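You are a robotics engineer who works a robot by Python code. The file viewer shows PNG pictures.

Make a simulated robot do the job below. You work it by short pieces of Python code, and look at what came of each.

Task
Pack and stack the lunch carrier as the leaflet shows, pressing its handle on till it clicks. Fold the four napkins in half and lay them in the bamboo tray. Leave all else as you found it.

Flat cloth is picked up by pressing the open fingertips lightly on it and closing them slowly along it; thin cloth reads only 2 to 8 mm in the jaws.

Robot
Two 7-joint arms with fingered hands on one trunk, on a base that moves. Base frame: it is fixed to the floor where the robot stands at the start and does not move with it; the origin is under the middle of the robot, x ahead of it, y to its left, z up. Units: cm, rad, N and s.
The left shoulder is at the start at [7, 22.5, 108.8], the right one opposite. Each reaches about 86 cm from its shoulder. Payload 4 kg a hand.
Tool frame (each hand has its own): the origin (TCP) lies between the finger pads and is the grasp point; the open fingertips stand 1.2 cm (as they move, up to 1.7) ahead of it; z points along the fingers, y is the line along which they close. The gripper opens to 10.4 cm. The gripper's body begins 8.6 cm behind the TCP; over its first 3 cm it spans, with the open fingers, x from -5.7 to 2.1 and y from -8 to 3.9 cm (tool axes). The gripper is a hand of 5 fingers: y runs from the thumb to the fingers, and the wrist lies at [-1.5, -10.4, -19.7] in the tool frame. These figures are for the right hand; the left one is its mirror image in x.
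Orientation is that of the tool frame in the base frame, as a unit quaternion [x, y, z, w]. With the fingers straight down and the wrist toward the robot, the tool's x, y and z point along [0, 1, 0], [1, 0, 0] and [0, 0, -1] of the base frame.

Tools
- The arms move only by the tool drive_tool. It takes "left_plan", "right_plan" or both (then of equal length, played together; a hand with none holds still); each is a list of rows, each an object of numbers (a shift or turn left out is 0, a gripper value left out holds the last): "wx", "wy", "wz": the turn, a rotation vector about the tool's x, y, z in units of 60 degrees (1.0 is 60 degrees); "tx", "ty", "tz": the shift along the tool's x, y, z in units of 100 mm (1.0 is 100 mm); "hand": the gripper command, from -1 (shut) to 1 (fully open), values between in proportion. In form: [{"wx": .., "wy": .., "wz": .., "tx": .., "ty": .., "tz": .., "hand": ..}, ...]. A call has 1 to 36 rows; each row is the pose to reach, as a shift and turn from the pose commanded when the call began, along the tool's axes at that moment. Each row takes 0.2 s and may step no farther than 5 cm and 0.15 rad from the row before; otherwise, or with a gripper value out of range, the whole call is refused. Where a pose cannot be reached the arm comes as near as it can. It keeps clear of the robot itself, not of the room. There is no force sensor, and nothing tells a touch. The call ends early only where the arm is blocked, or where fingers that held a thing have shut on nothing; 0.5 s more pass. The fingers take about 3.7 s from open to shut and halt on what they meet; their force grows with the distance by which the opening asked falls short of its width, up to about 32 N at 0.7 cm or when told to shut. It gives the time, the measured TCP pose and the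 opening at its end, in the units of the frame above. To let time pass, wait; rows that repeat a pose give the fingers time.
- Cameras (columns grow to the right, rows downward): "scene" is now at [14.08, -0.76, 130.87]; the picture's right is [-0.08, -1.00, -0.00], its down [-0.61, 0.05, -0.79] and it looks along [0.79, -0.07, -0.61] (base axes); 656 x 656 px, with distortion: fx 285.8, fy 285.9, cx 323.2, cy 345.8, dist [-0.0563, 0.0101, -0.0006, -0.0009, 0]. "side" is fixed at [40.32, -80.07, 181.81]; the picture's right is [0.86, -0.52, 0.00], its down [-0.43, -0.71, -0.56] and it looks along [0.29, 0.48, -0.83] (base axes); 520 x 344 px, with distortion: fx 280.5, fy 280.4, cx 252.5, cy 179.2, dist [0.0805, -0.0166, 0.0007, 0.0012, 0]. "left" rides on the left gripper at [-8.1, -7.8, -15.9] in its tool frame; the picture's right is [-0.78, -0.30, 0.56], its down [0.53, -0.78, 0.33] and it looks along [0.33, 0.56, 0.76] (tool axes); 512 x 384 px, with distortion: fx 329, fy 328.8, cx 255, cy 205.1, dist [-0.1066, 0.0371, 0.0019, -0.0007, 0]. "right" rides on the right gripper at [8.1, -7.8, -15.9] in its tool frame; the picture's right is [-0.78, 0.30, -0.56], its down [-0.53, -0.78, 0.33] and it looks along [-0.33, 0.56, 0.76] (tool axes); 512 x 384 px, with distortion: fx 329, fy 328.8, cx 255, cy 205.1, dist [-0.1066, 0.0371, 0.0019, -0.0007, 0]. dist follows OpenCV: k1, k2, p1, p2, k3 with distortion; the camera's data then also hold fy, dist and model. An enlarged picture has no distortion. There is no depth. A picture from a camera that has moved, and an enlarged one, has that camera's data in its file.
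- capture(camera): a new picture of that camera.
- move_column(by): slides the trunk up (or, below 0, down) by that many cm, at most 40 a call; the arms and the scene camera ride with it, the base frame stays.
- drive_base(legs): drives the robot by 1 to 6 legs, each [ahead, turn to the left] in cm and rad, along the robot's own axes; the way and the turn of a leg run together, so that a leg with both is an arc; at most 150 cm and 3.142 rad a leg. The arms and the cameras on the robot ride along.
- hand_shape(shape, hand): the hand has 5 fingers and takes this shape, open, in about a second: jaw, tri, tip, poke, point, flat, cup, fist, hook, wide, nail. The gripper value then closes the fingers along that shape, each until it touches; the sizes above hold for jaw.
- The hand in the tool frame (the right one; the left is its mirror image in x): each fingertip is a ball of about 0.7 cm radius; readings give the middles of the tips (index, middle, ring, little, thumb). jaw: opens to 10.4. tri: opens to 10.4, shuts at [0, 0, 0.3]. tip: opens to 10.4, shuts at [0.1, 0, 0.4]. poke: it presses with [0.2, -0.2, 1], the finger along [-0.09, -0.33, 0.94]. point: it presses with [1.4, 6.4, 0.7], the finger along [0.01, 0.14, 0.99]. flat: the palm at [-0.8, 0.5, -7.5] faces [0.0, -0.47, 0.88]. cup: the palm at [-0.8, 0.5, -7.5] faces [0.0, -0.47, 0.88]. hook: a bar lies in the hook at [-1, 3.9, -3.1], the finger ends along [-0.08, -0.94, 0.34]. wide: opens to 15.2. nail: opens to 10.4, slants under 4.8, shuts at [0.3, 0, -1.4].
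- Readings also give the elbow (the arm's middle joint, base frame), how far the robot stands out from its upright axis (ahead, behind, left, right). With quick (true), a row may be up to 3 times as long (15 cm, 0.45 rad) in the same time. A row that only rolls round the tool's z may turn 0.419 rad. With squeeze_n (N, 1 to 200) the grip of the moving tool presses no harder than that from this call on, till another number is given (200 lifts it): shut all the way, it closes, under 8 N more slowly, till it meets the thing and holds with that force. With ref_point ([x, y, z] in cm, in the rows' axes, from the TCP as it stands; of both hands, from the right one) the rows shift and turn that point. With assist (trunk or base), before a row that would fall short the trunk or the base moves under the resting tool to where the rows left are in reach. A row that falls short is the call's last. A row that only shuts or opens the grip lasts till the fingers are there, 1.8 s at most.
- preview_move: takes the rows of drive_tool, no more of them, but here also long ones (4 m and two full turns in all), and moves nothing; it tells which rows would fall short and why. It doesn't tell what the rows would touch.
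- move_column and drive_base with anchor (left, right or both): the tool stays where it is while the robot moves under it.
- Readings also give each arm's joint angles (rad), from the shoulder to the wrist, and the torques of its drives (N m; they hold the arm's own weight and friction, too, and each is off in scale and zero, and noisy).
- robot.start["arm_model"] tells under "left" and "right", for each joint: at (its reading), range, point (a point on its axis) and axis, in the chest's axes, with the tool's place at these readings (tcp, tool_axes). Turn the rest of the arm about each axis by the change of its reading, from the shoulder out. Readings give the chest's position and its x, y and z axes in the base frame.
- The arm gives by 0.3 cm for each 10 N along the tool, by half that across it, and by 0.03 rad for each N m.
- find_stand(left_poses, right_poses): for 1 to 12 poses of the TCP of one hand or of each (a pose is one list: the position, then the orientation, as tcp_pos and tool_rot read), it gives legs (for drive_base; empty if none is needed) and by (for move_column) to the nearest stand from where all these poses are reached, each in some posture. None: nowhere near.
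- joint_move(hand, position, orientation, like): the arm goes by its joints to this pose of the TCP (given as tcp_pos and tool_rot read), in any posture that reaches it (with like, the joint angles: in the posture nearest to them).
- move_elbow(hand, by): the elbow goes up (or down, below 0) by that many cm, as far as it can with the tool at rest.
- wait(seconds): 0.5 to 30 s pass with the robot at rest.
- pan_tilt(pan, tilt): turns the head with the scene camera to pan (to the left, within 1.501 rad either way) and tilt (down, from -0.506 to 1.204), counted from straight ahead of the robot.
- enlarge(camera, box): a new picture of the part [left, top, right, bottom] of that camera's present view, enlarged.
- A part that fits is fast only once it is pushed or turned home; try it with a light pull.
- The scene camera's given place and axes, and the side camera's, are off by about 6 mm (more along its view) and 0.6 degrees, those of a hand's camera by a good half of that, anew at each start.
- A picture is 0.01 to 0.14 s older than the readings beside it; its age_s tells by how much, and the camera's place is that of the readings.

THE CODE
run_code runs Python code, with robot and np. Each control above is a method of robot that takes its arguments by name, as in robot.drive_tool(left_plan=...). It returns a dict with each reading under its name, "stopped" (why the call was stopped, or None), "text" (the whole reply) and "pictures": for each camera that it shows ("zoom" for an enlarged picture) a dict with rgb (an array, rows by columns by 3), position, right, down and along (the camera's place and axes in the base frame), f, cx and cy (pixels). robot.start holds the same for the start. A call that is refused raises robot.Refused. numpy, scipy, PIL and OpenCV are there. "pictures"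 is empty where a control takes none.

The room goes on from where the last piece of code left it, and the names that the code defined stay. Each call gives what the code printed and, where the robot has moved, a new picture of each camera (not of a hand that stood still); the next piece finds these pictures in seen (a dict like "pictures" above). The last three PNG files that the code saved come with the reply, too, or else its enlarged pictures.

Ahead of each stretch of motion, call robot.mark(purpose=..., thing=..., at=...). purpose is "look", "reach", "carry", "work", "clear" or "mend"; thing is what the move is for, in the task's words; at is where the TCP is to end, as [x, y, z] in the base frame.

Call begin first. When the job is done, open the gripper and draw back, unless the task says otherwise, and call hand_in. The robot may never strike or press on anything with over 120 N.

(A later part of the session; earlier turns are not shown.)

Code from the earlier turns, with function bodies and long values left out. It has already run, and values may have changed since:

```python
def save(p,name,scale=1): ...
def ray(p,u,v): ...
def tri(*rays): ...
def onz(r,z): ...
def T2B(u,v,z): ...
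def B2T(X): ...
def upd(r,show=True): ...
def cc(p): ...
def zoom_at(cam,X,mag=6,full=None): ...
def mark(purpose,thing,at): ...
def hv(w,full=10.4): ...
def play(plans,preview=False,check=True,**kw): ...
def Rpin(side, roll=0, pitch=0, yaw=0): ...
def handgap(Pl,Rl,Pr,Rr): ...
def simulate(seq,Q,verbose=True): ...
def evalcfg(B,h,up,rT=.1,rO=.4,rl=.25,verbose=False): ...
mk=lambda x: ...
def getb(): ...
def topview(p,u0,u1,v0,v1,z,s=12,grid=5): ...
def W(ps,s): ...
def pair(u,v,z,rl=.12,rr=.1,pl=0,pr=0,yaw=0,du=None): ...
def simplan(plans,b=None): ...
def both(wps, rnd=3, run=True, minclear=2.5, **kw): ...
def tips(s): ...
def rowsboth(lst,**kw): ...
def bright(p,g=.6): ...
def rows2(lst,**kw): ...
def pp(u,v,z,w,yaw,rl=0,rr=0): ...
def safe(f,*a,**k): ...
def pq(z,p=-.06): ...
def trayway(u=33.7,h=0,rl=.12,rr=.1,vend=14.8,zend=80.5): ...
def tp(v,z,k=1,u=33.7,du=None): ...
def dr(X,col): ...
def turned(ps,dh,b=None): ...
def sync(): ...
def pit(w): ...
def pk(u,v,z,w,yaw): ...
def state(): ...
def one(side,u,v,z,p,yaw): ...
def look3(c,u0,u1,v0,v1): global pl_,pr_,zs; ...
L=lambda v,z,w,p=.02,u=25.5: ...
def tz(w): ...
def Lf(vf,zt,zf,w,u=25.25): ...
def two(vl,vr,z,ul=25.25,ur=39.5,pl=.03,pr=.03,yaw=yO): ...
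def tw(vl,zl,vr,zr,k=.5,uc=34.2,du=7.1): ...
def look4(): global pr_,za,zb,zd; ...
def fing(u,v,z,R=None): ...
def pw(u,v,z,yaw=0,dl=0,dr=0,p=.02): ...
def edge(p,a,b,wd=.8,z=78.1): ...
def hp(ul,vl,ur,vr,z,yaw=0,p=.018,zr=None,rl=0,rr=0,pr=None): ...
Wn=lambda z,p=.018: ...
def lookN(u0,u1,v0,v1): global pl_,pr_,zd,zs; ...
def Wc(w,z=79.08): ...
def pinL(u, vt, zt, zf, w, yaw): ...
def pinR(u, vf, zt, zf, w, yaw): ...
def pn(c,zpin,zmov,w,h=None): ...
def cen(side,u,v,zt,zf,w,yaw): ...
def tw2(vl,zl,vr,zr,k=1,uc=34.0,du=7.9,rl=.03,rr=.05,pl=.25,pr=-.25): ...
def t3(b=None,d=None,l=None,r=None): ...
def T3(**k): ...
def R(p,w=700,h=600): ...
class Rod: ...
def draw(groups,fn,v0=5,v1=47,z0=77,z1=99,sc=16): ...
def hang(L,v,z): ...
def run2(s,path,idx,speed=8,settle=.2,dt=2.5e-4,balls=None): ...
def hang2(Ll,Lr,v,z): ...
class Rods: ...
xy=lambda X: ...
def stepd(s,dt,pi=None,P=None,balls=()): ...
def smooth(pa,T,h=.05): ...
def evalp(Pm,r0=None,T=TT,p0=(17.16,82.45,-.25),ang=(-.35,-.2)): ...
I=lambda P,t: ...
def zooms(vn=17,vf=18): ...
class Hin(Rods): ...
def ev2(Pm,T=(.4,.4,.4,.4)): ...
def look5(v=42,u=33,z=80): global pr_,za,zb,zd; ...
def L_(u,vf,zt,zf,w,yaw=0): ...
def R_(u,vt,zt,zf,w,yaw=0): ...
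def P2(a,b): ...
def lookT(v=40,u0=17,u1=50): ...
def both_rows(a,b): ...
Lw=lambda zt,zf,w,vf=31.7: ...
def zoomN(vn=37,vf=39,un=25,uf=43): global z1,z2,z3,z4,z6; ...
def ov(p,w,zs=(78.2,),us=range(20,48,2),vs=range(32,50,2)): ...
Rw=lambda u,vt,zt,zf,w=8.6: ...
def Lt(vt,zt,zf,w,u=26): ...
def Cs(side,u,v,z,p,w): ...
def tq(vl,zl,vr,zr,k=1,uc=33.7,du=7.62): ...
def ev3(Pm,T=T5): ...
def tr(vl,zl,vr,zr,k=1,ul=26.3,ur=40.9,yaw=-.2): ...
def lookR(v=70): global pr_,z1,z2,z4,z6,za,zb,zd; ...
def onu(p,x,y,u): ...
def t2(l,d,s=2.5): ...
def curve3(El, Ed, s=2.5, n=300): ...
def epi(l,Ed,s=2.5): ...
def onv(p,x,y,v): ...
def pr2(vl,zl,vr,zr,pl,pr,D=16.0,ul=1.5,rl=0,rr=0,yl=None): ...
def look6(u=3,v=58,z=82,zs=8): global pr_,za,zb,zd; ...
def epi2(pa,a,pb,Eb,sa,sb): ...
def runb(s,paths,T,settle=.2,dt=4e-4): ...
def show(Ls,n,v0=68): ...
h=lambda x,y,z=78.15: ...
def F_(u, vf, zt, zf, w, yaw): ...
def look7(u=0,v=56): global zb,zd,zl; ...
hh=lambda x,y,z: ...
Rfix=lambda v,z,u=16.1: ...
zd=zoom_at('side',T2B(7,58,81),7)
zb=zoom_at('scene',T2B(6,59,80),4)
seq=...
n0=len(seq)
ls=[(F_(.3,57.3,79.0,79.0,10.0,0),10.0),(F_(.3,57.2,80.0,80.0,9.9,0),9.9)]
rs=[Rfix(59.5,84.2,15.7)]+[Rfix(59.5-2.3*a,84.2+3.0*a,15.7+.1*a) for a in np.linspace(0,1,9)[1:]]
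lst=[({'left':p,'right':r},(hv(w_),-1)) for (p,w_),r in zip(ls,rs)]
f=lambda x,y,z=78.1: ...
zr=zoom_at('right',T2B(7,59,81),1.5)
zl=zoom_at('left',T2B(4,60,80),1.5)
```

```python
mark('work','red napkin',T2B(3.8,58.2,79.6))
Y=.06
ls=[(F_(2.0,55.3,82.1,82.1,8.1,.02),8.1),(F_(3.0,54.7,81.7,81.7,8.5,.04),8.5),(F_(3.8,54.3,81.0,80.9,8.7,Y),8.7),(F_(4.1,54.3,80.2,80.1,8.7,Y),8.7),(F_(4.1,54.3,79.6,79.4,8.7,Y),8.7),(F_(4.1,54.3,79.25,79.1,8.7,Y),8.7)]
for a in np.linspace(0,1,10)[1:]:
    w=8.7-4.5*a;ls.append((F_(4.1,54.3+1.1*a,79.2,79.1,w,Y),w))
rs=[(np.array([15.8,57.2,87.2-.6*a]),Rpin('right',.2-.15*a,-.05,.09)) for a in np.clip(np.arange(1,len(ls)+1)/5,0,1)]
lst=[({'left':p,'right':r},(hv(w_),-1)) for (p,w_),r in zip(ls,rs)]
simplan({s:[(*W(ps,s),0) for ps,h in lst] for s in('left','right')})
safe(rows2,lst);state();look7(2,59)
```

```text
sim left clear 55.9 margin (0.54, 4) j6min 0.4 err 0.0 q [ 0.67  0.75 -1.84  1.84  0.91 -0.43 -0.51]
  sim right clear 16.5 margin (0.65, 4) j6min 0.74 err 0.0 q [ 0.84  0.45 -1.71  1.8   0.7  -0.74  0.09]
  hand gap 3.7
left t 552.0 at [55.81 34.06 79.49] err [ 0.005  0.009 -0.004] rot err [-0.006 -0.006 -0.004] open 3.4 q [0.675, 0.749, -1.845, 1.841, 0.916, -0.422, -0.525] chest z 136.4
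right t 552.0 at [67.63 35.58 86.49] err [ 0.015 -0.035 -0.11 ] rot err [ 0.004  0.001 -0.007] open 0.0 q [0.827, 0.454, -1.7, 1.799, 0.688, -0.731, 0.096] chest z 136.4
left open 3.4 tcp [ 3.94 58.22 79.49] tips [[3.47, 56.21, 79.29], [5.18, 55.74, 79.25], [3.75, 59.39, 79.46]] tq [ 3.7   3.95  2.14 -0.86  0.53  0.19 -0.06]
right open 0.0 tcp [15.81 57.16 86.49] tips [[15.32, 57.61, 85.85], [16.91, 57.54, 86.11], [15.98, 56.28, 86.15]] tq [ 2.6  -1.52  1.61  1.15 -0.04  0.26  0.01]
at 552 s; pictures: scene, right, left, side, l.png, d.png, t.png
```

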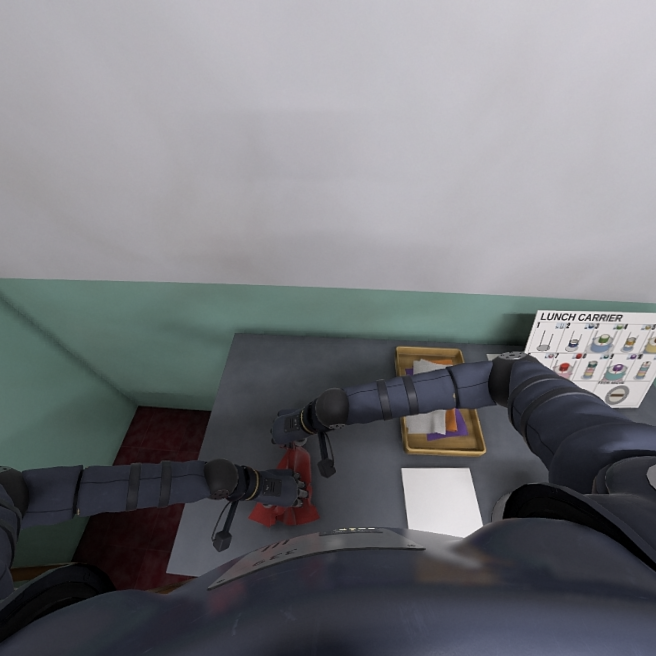

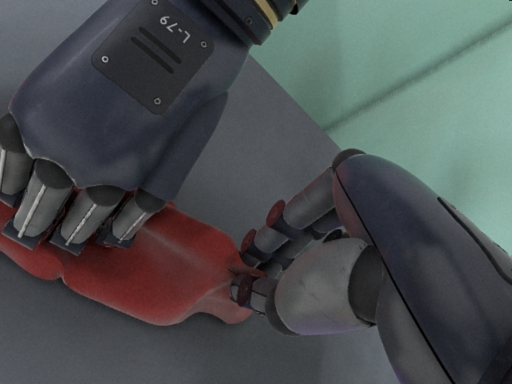

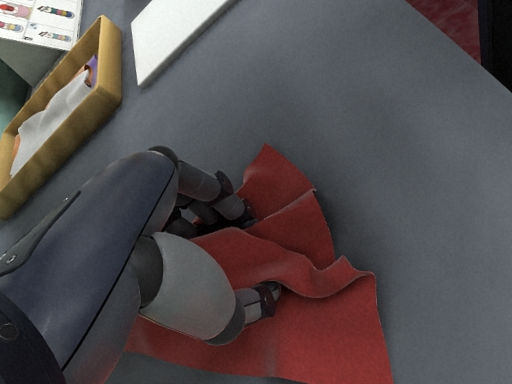

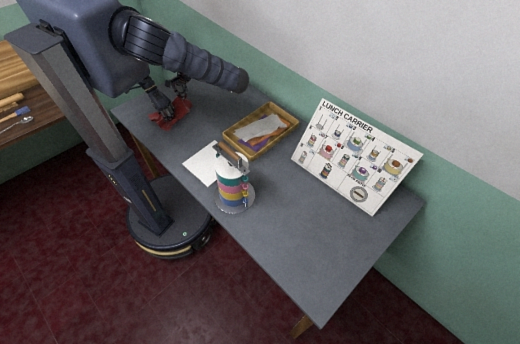

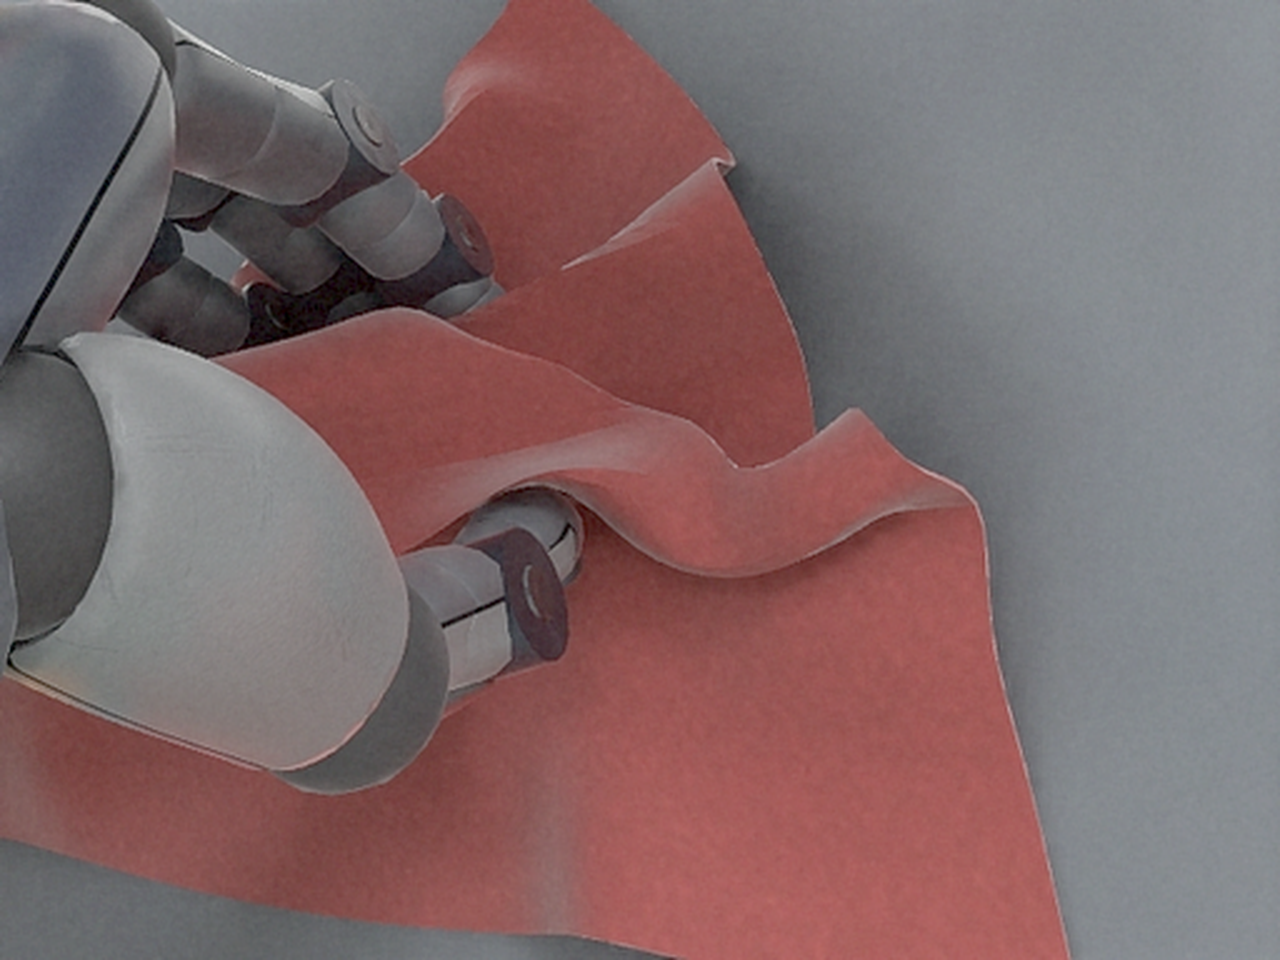

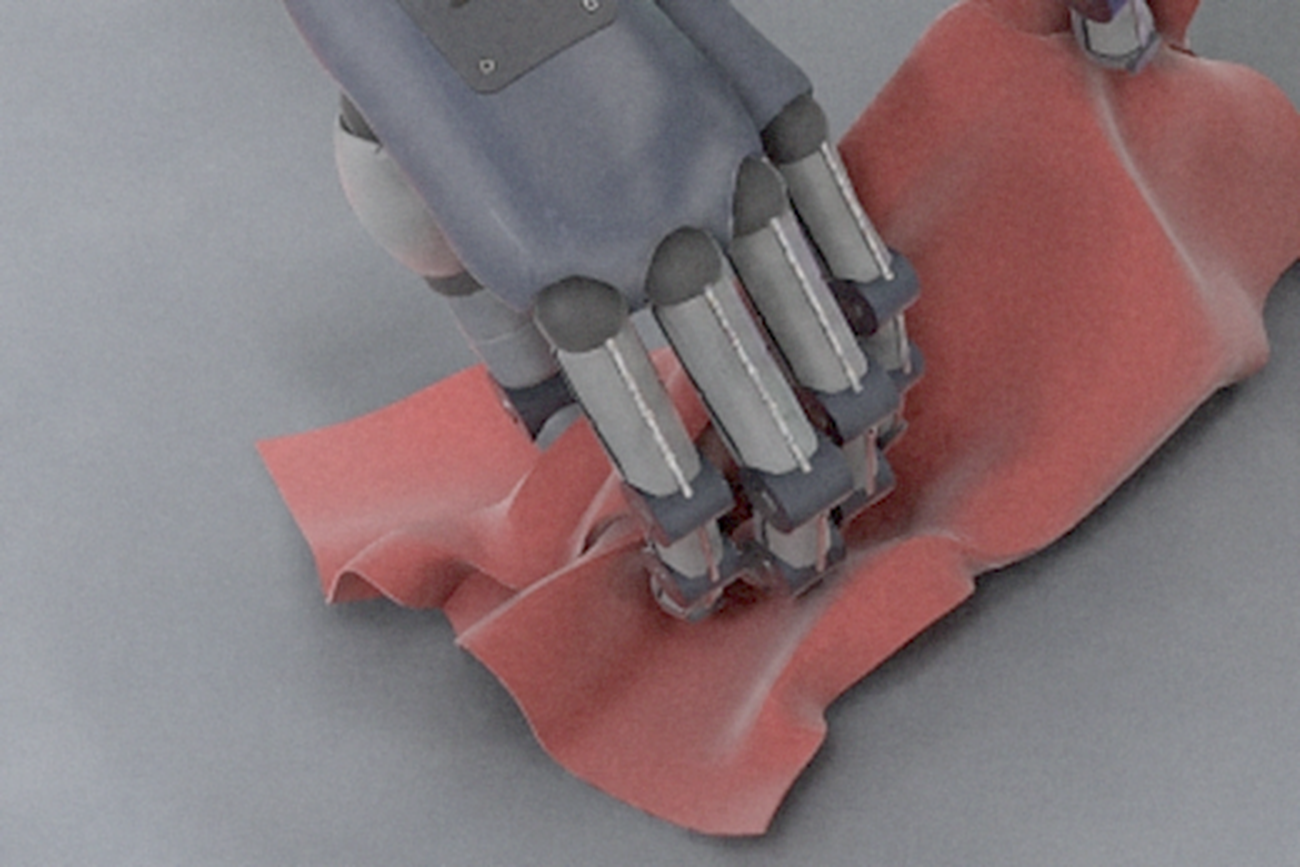

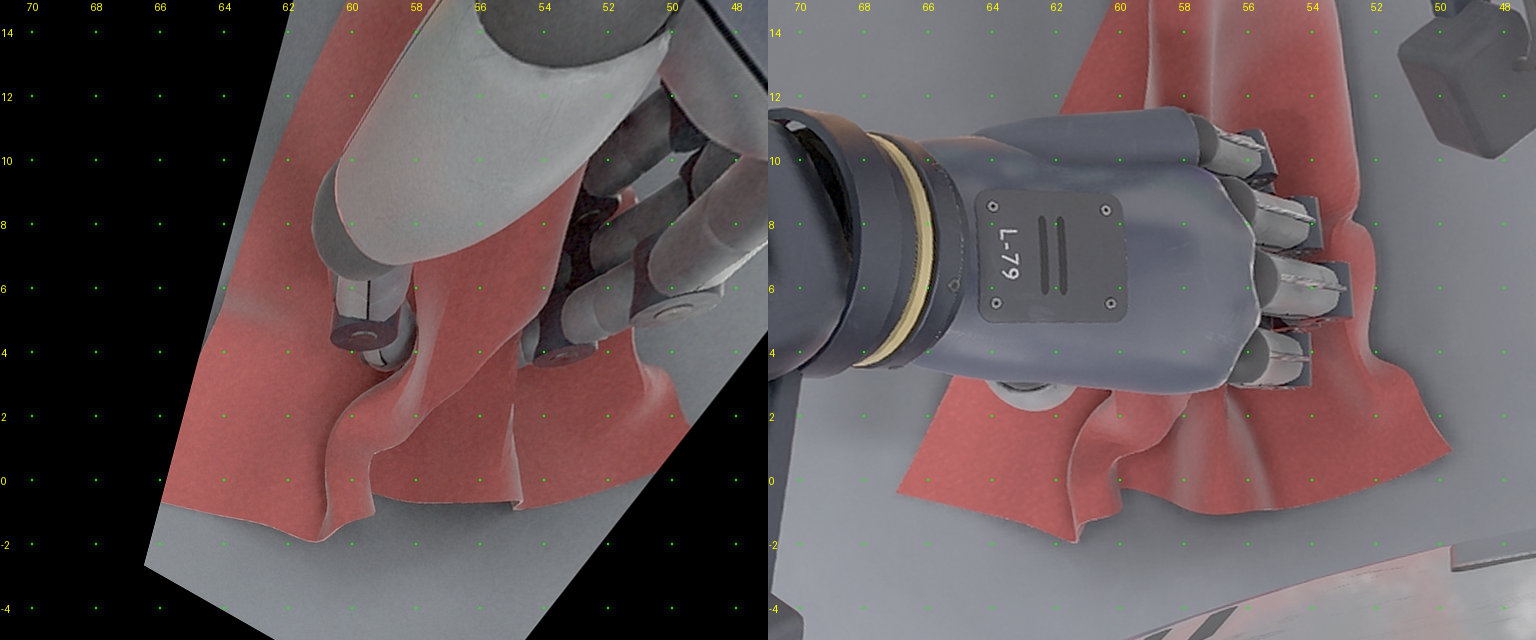

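```python
mark('work','red napkin',T2B(3.9,57.9,79.6))
Lc=lambda v,z,p=0.0,u=3.92:(np.array([u,v,z]),Rpin('left',0,p,Y))
ls=[(Lc(58.1,79.5),3.4),(Lc(58.0,79.55),2.6),(Lc(57.9,79.6),1.8),(Lc(57.9,79.6),1.3),(Lc(57.9,79.6),0),(Lc(57.9,79.6),0)]
pl={'left':[(*W({'left':p},'left'),hv(w_)) for p,w_ in ls]}
safe(play,pl,squeeze_n=12);upd(robot.wait(seconds=.6));state();look7(2,59)
```

```text
left t 554.1 at [55.83 33.75 79.66] err [-0.033  0.009  0.06 ] rot err [-0.003 -0.005 -0.004] open 1.24 q [0.665, 0.745, -1.829, 1.852, 0.888, -0.449, -0.501] chest z 136.4
left open 0.92 tcp [ 3.9  57.91 79.66] tips [[3.43, 56.79, 79.29], [5.01, 56.75, 79.35], [3.73, 58.25, 79.64]] tq [ 3.39  3.47  2.26 -0.66  0.38  0.1   0.05]
right open 0.0 tcp [15.81 57.16 86.5 ] tips [[15.32, 57.61, 85.86], [16.91, 57.54, 86.12], [15.98, 56.28, 86.16]] tq [ 2.5  -1.44  1.63  1.16 -0.01  0.26  0.  ]
at 555 s; pictures: scene, left, side, l.png, d.png, t.png
```

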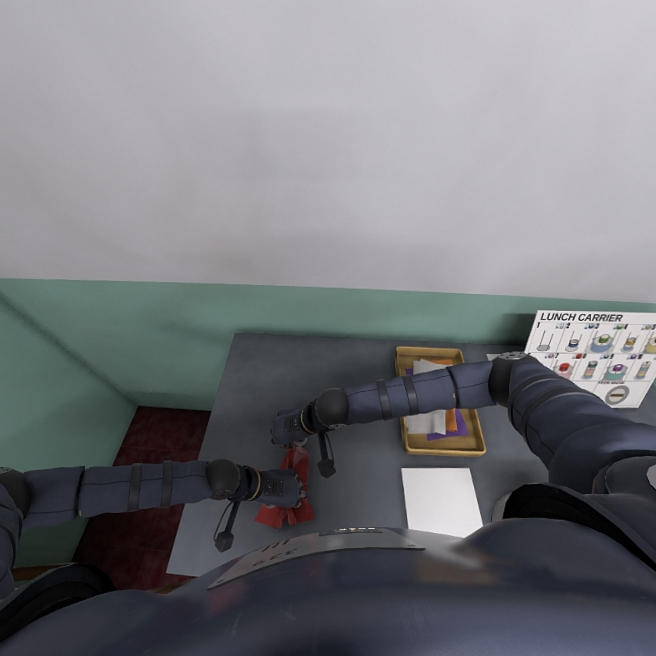

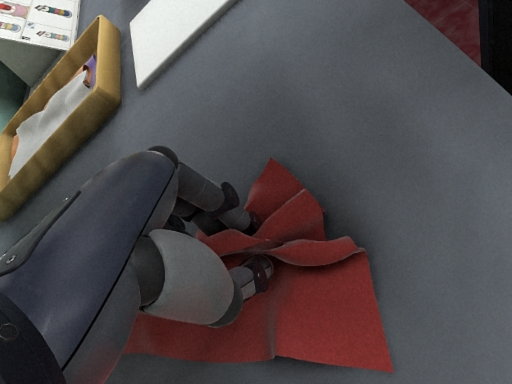

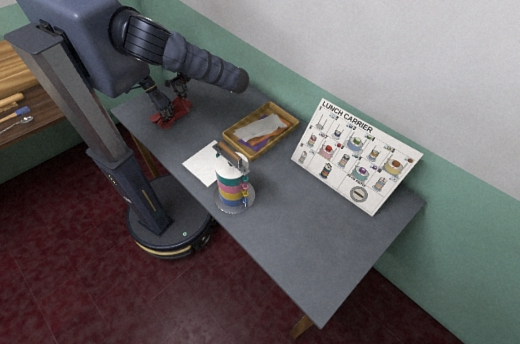

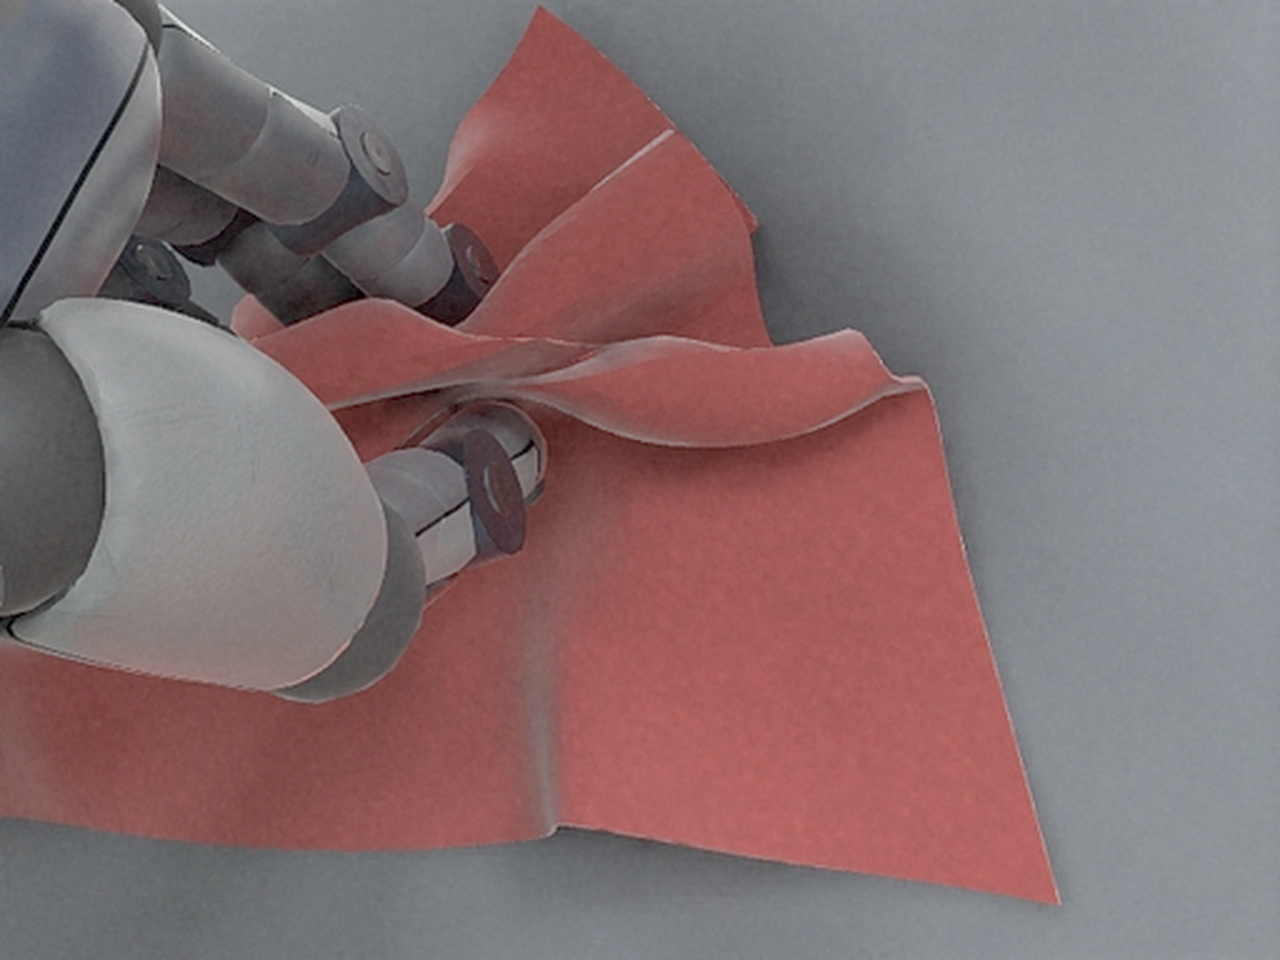

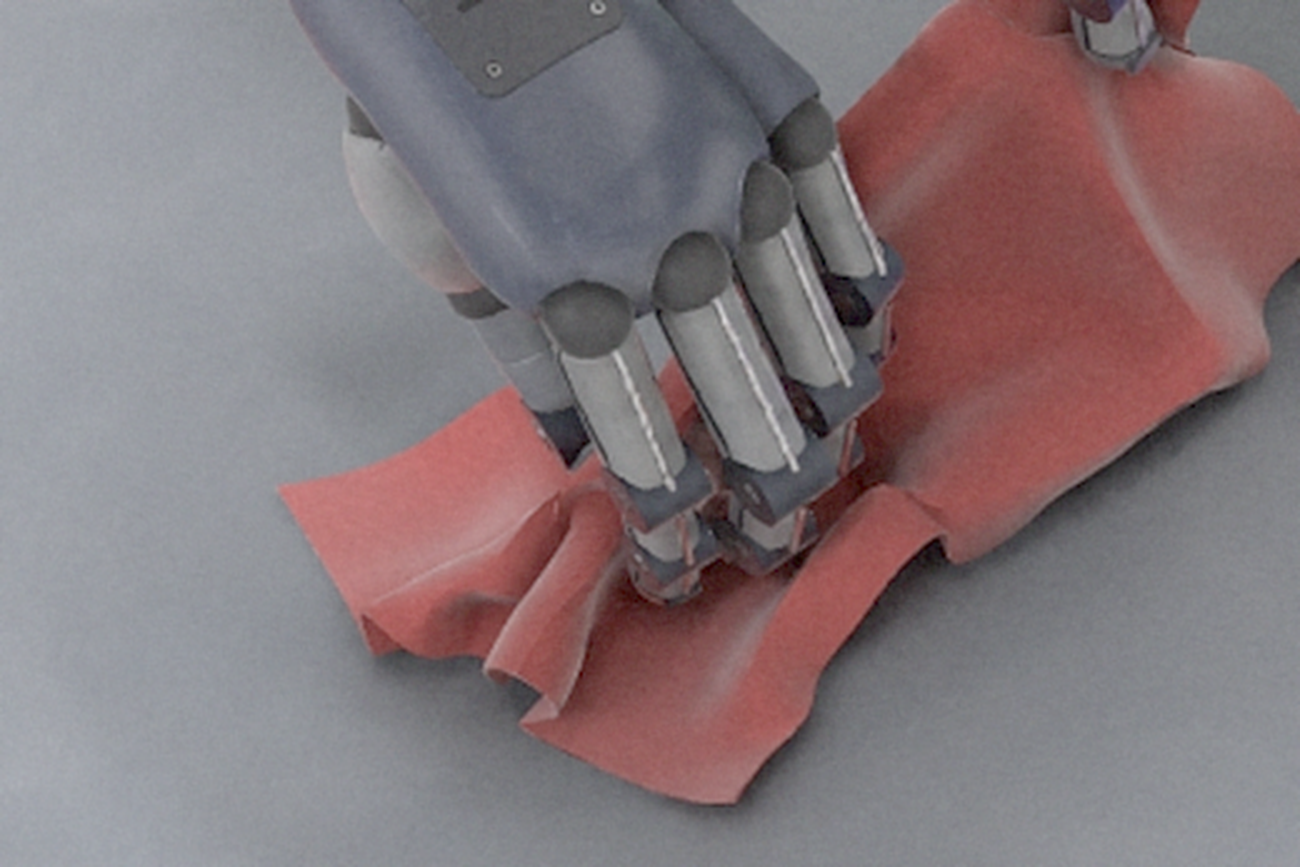

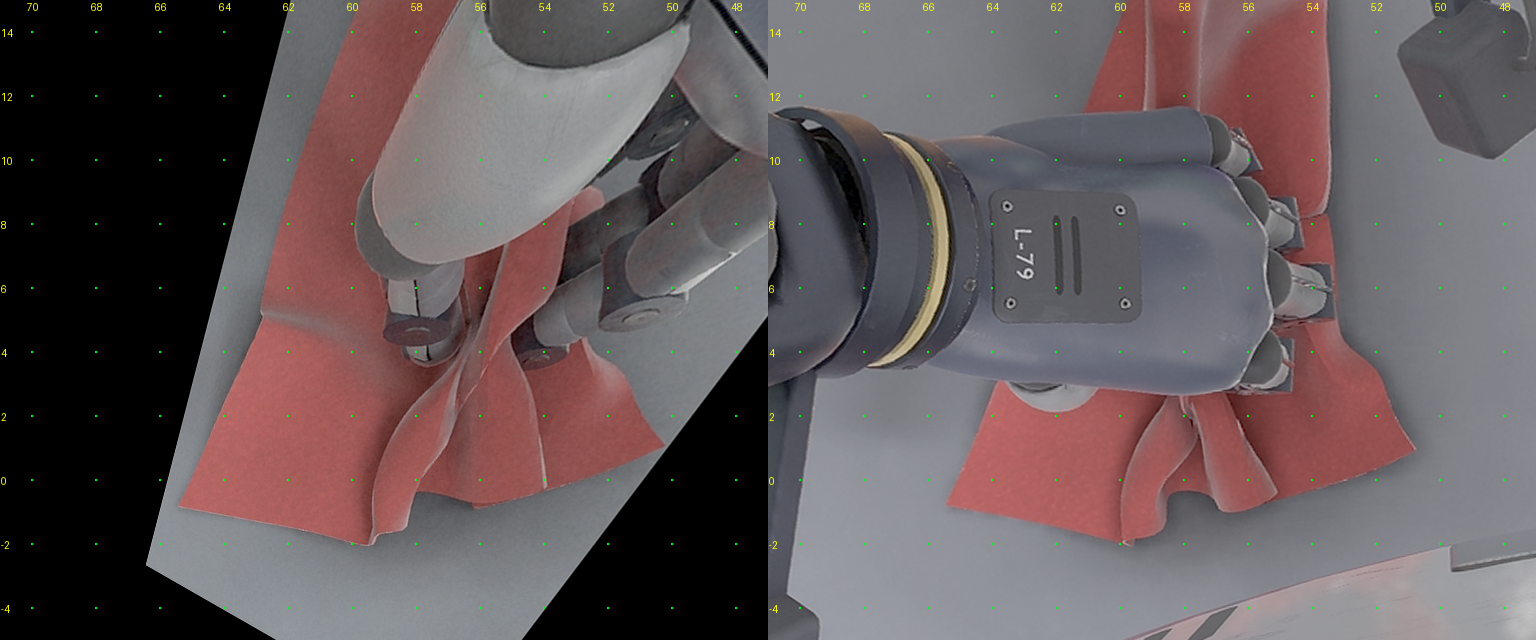

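```python
mark('carry','red napkin',T2B(5.5,55,92))
def pq(ul,vl,zl,vr,zr,D=14.2,pl=0.0,pr=-.05,rr=.05,yaw=.04):
    du=np.sqrt(D**2-(vr-vl)**2-(zr-zl)**2)
    return {'left':(np.array([ul,vl,zl]),Rpin('left',0,pl,yaw)),'right':(np.array([ul+du,vr,zr]),Rpin('right',rr,pr,yaw))}
wps=[(pq(3.7,57.9,81.2,57.3,87.0,13.8),-1,.8),(pq(3.3,57.7,85,57.4,88.5,14.0),-1,1.3),(pq(3.6,57.0,89,56.9,90.5,14.2),-1,1.8),(pq(5.5,55.0,92,55.0,92.3,14.2,yaw=0),-1,2.)]
safe(both,wps,squeeze_n=12);state();look6(9,55,87,7)
```

```text
sim left clear 53.1 margin (0.32, 4) j6min 0.47 err 0.0 q [ 0.82  0.77 -1.73  2.19  0.93 -0.76 -0.34]
  sim right clear 17.5 margin (0.59, 4) j6min 0.74 err 0.0 q [ 0.93  0.56 -1.63  1.93  0.79 -0.82  0.13]
  hand gap 3.7
left t 558.0 at [58.02 31.25 92.07] err [-0.01   0.001  0.07 ] rot err [-0.004 -0.    -0.001] open 0.57 q [0.817, 0.773, -1.719, 2.194, 0.934, -0.761, -0.347] chest z 136.32
right t 558.0 at [72.   34.23 92.23] err [ 0.106 -0.076 -0.07 ] rot err [0.004 0.002 0.002] open 0.0 q [0.939, 0.564, -1.642, 1.929, 0.792, -0.805, 0.133] chest z 136.32
left open 0.57 tcp [ 5.49 55.   92.07] tips [[4.96, 53.91, 91.7], [6.62, 54.03, 91.76], [5.3, 55.29, 91.92]] tq [ 5.29  3.13  3.31 -1.33  0.51  0.19  0.02]
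right open 0.0 tcp [19.78 54.9  92.23] tips [[19.33, 55.39, 91.59], [20.91, 55.19, 91.85], [19.89, 54.01, 91.89]] tq [ 3.57 -0.57  2.06  0.48  0.01  0.2  -0.04]
at 558 s; pictures: scene, right, left, side, l.png, b.png, d.png
```

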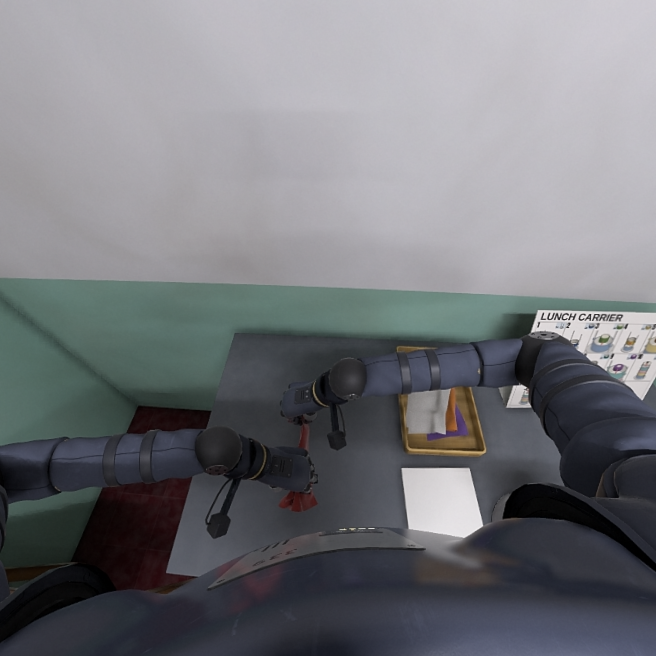

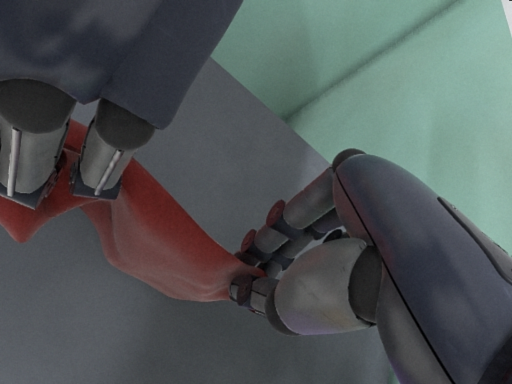

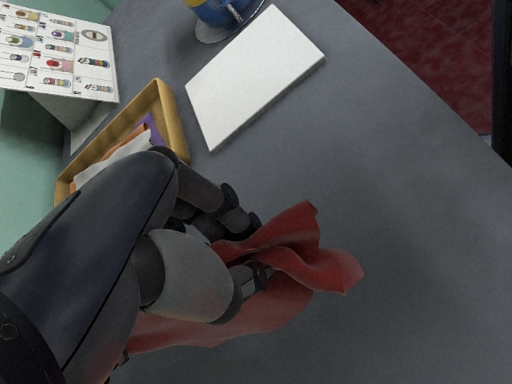

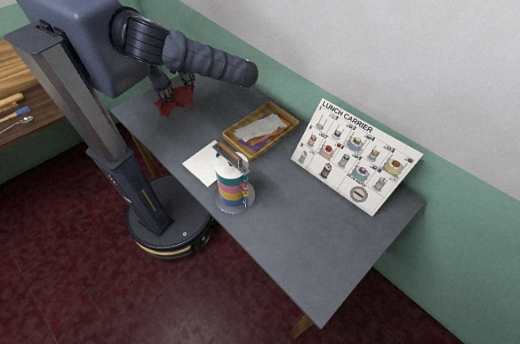

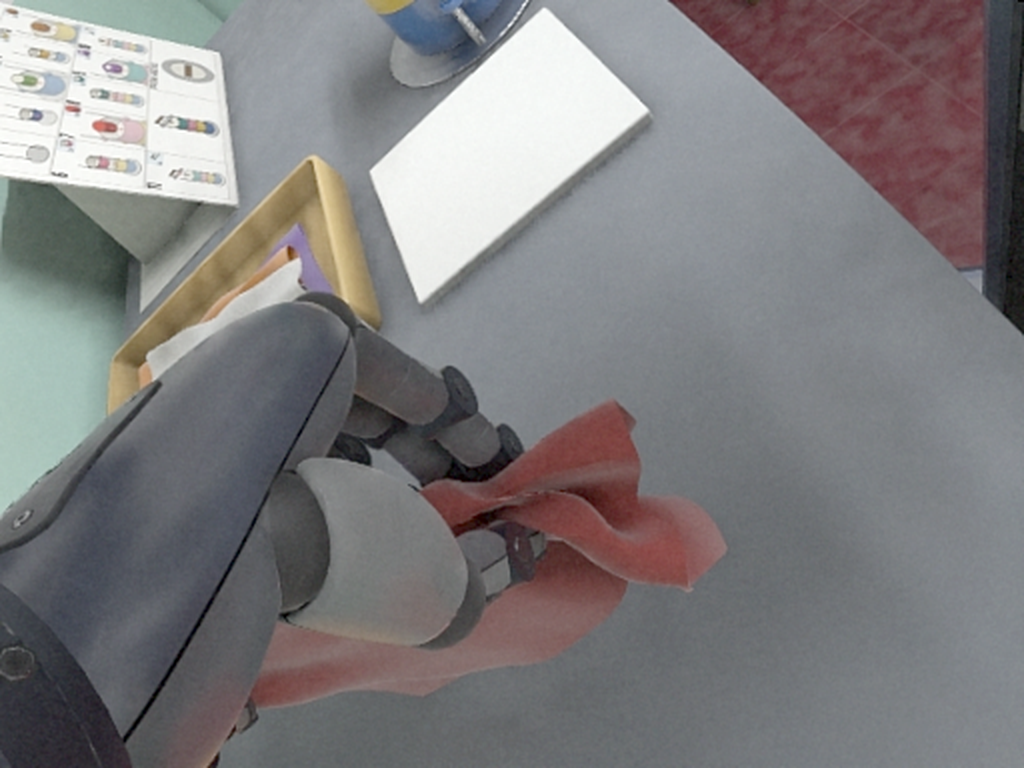

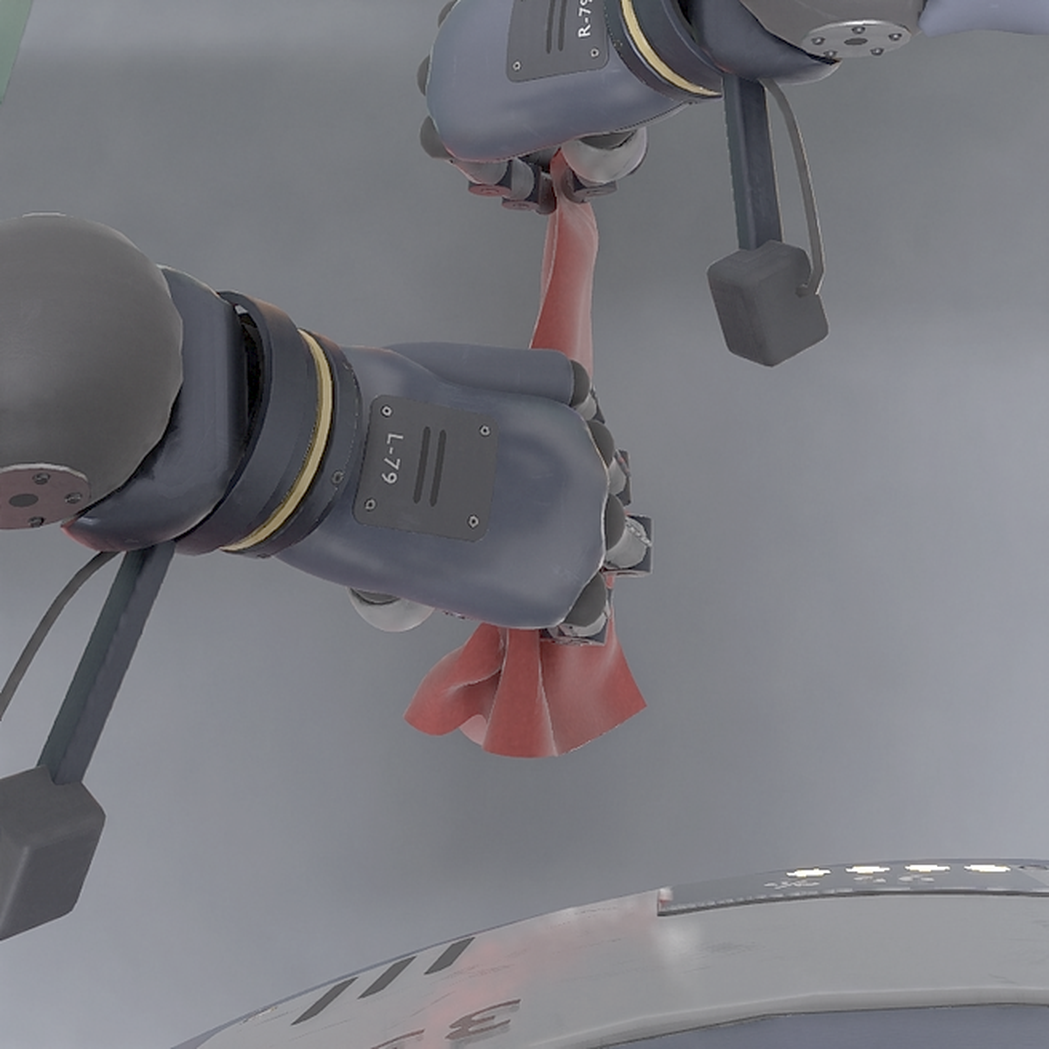

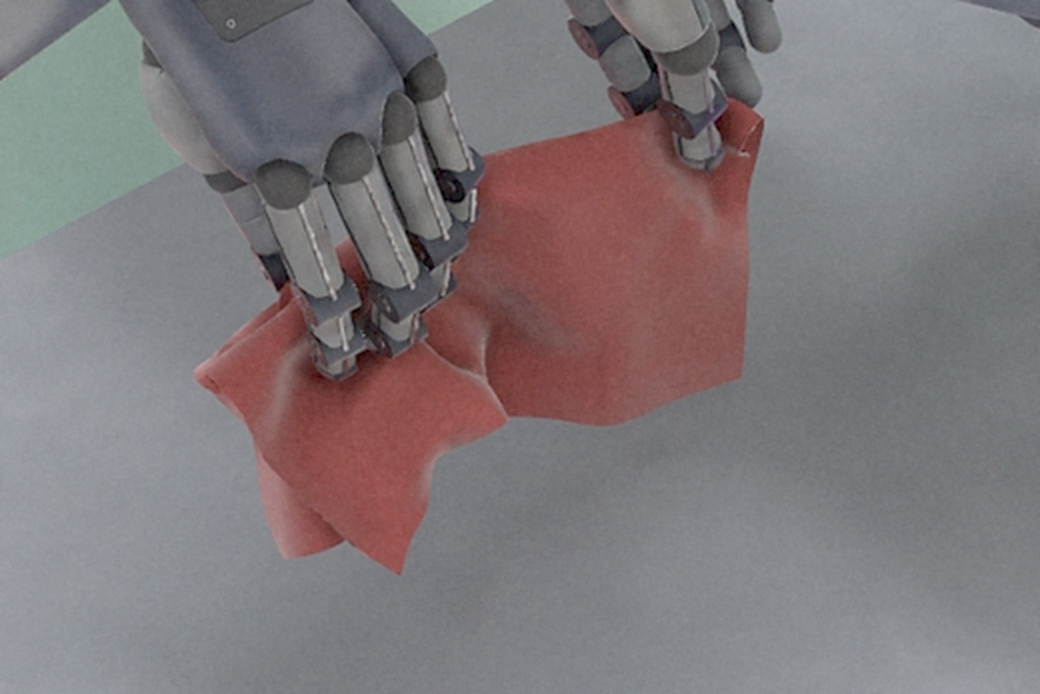

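```python
zd=zoom_at('side',T2B(10,55,88),10);save(bright(zd),'d.png',2.5)
zr=zoom_at('right',T2B(11,54,88),1.3);save(bright(zr),'r.png',2.2)
zl=zoom_at('left',T2B(5,56,88),1.6);save(bright(zl),'l.png',2.2)
print(tips('left').round(2))
```

```text
[[ 4.96 53.91 91.7 ]
 [ 6.62 54.03 91.76]
 [ 8.18 54.36 92.04]
 [ 9.75 54.38 93.24]
 [ 5.3  55.29 91.92]]
at 562 s; pictures: d.png, r.png, l.png
```

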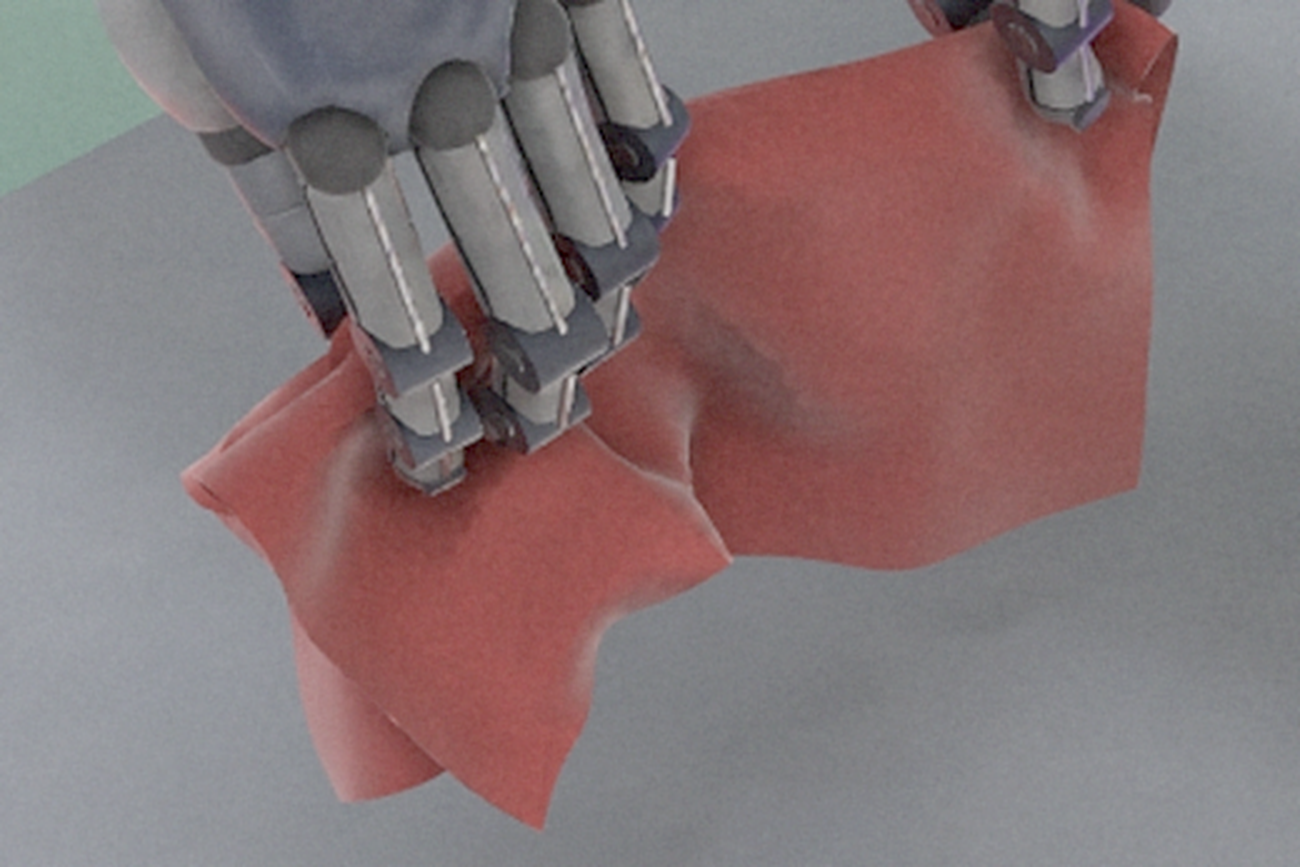

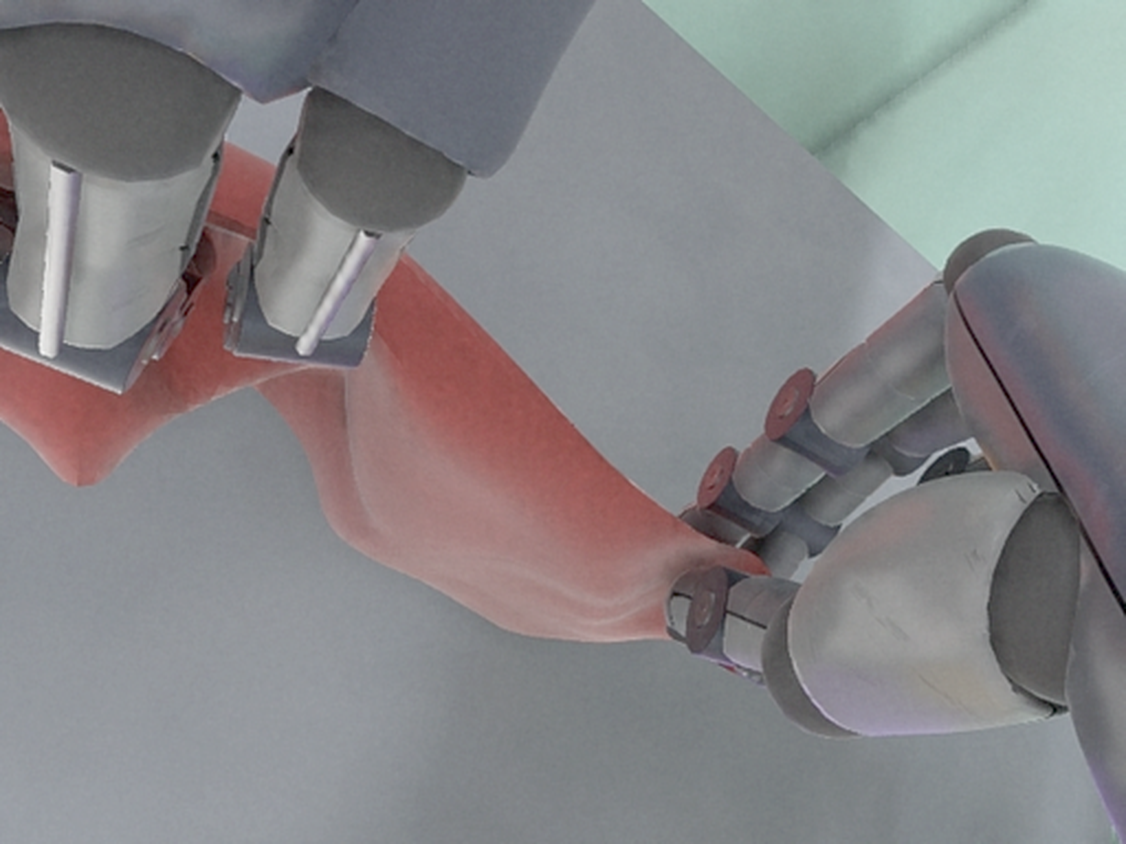

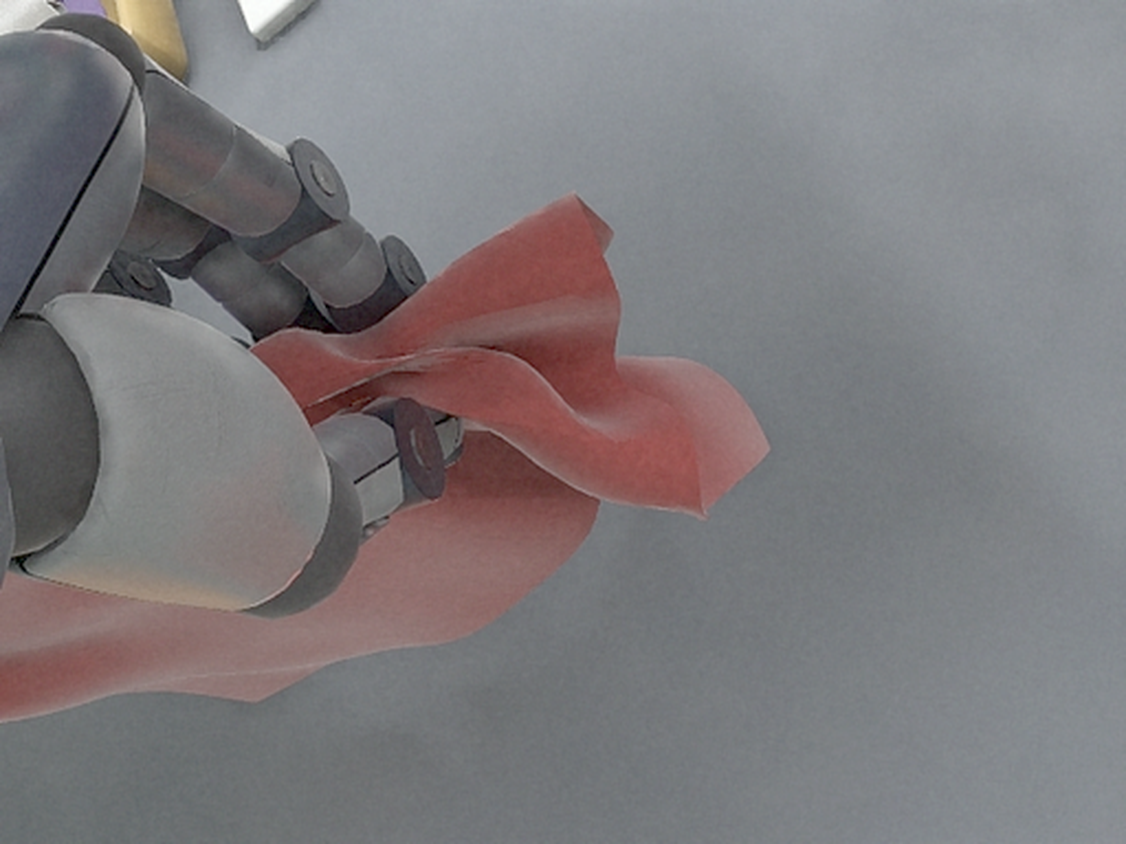

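```python
def tt(**k):
    S={'d':(zd,2.5),'r':(zr,2.2),'l':(zl,2.2),'b':(zb,1.6)}
    X,e=tri(*[ray(cc(S[n][0]),q[0]/S[n][1],q[1]/S[n][1]) for n,q in k.items()]);return B2T(X).round(1),e
print('NR',tt(d=(543,829),b=(647,707)),tt(d=(543,829),l=(613,235)),tt(d=(543,829),l=(577,194)))
print('ridgeR end',tt(d=(183,477),b=(490,750)),tt(d=(183,477),l=(577,194)),tt(d=(183,477),l=(703,518)),tt(d=(183,477),b=(405,717)))
print('left ridge',tt(b=(405,717),l=(703,518)),tt(b=(405,717),l=(770,448)))
print('NL?',tt(d=(345,800),l=(770,448)),tt(d=(345,800),b=(480,735)))
print('FR',tt(d=(1138,487),r=(670,640)),[onv(zd,1138/2.5,487/2.5,v).round(1).tolist() for v in (54,55,56)])
print('FL',[onv(zl,255/2.2,702/2.2,v).round(1).tolist() for v in (54,55,56,57)])
print('pleat',tt(d=(732,560),r=(80,485)))
```

```text
NR (array([ 3.2, 50.3, 85.5]), [0.05, 0.05]) (array([ 2.7, 50.3, 85.3]), [0.53, 0.53]) (array([ 2.6, 49.4, 86.2]), [0.3, 0.3])
ridgeR end (array([ 0.7, 55. , 92.8]), [0.14, 0.14]) (array([ 0.4, 54.1, 93.6]), [0.12, 0.12]) (array([ 1.8, 58.4, 90. ]), [0.09, 0.09]) (array([ 1.8, 58.2, 90.1]), [0.07, 0.07])
left ridge (array([ 1.9, 58.3, 89.7]), [0.07, 0.07]) (array([ 1.1, 58. , 90.1]), [0.73, 0.73])
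NL? (array([ 1.7, 56. , 83.3]), [0.02, 0.02]) (array([ 2. , 56.5, 82.8]), [0.11, 0.11])
FR (array([22.6, 56. , 81. ]), [2.34, 2.34]) [[19.4, 54.0, 81.8], [20.0, 55.0, 80.9], [20.5, 56.0, 79.9]]
FL [[21.5, 54.0, 77.9], [18.8, 55.0, 81.3], [16.1, 56.0, 84.6], [13.4, 57.0, 87.9]]
pleat (array([ 9. , 51.2, 88.1]), [0.01, 0.01])
at 562 s; pictures: none, as the robot has not moved
```

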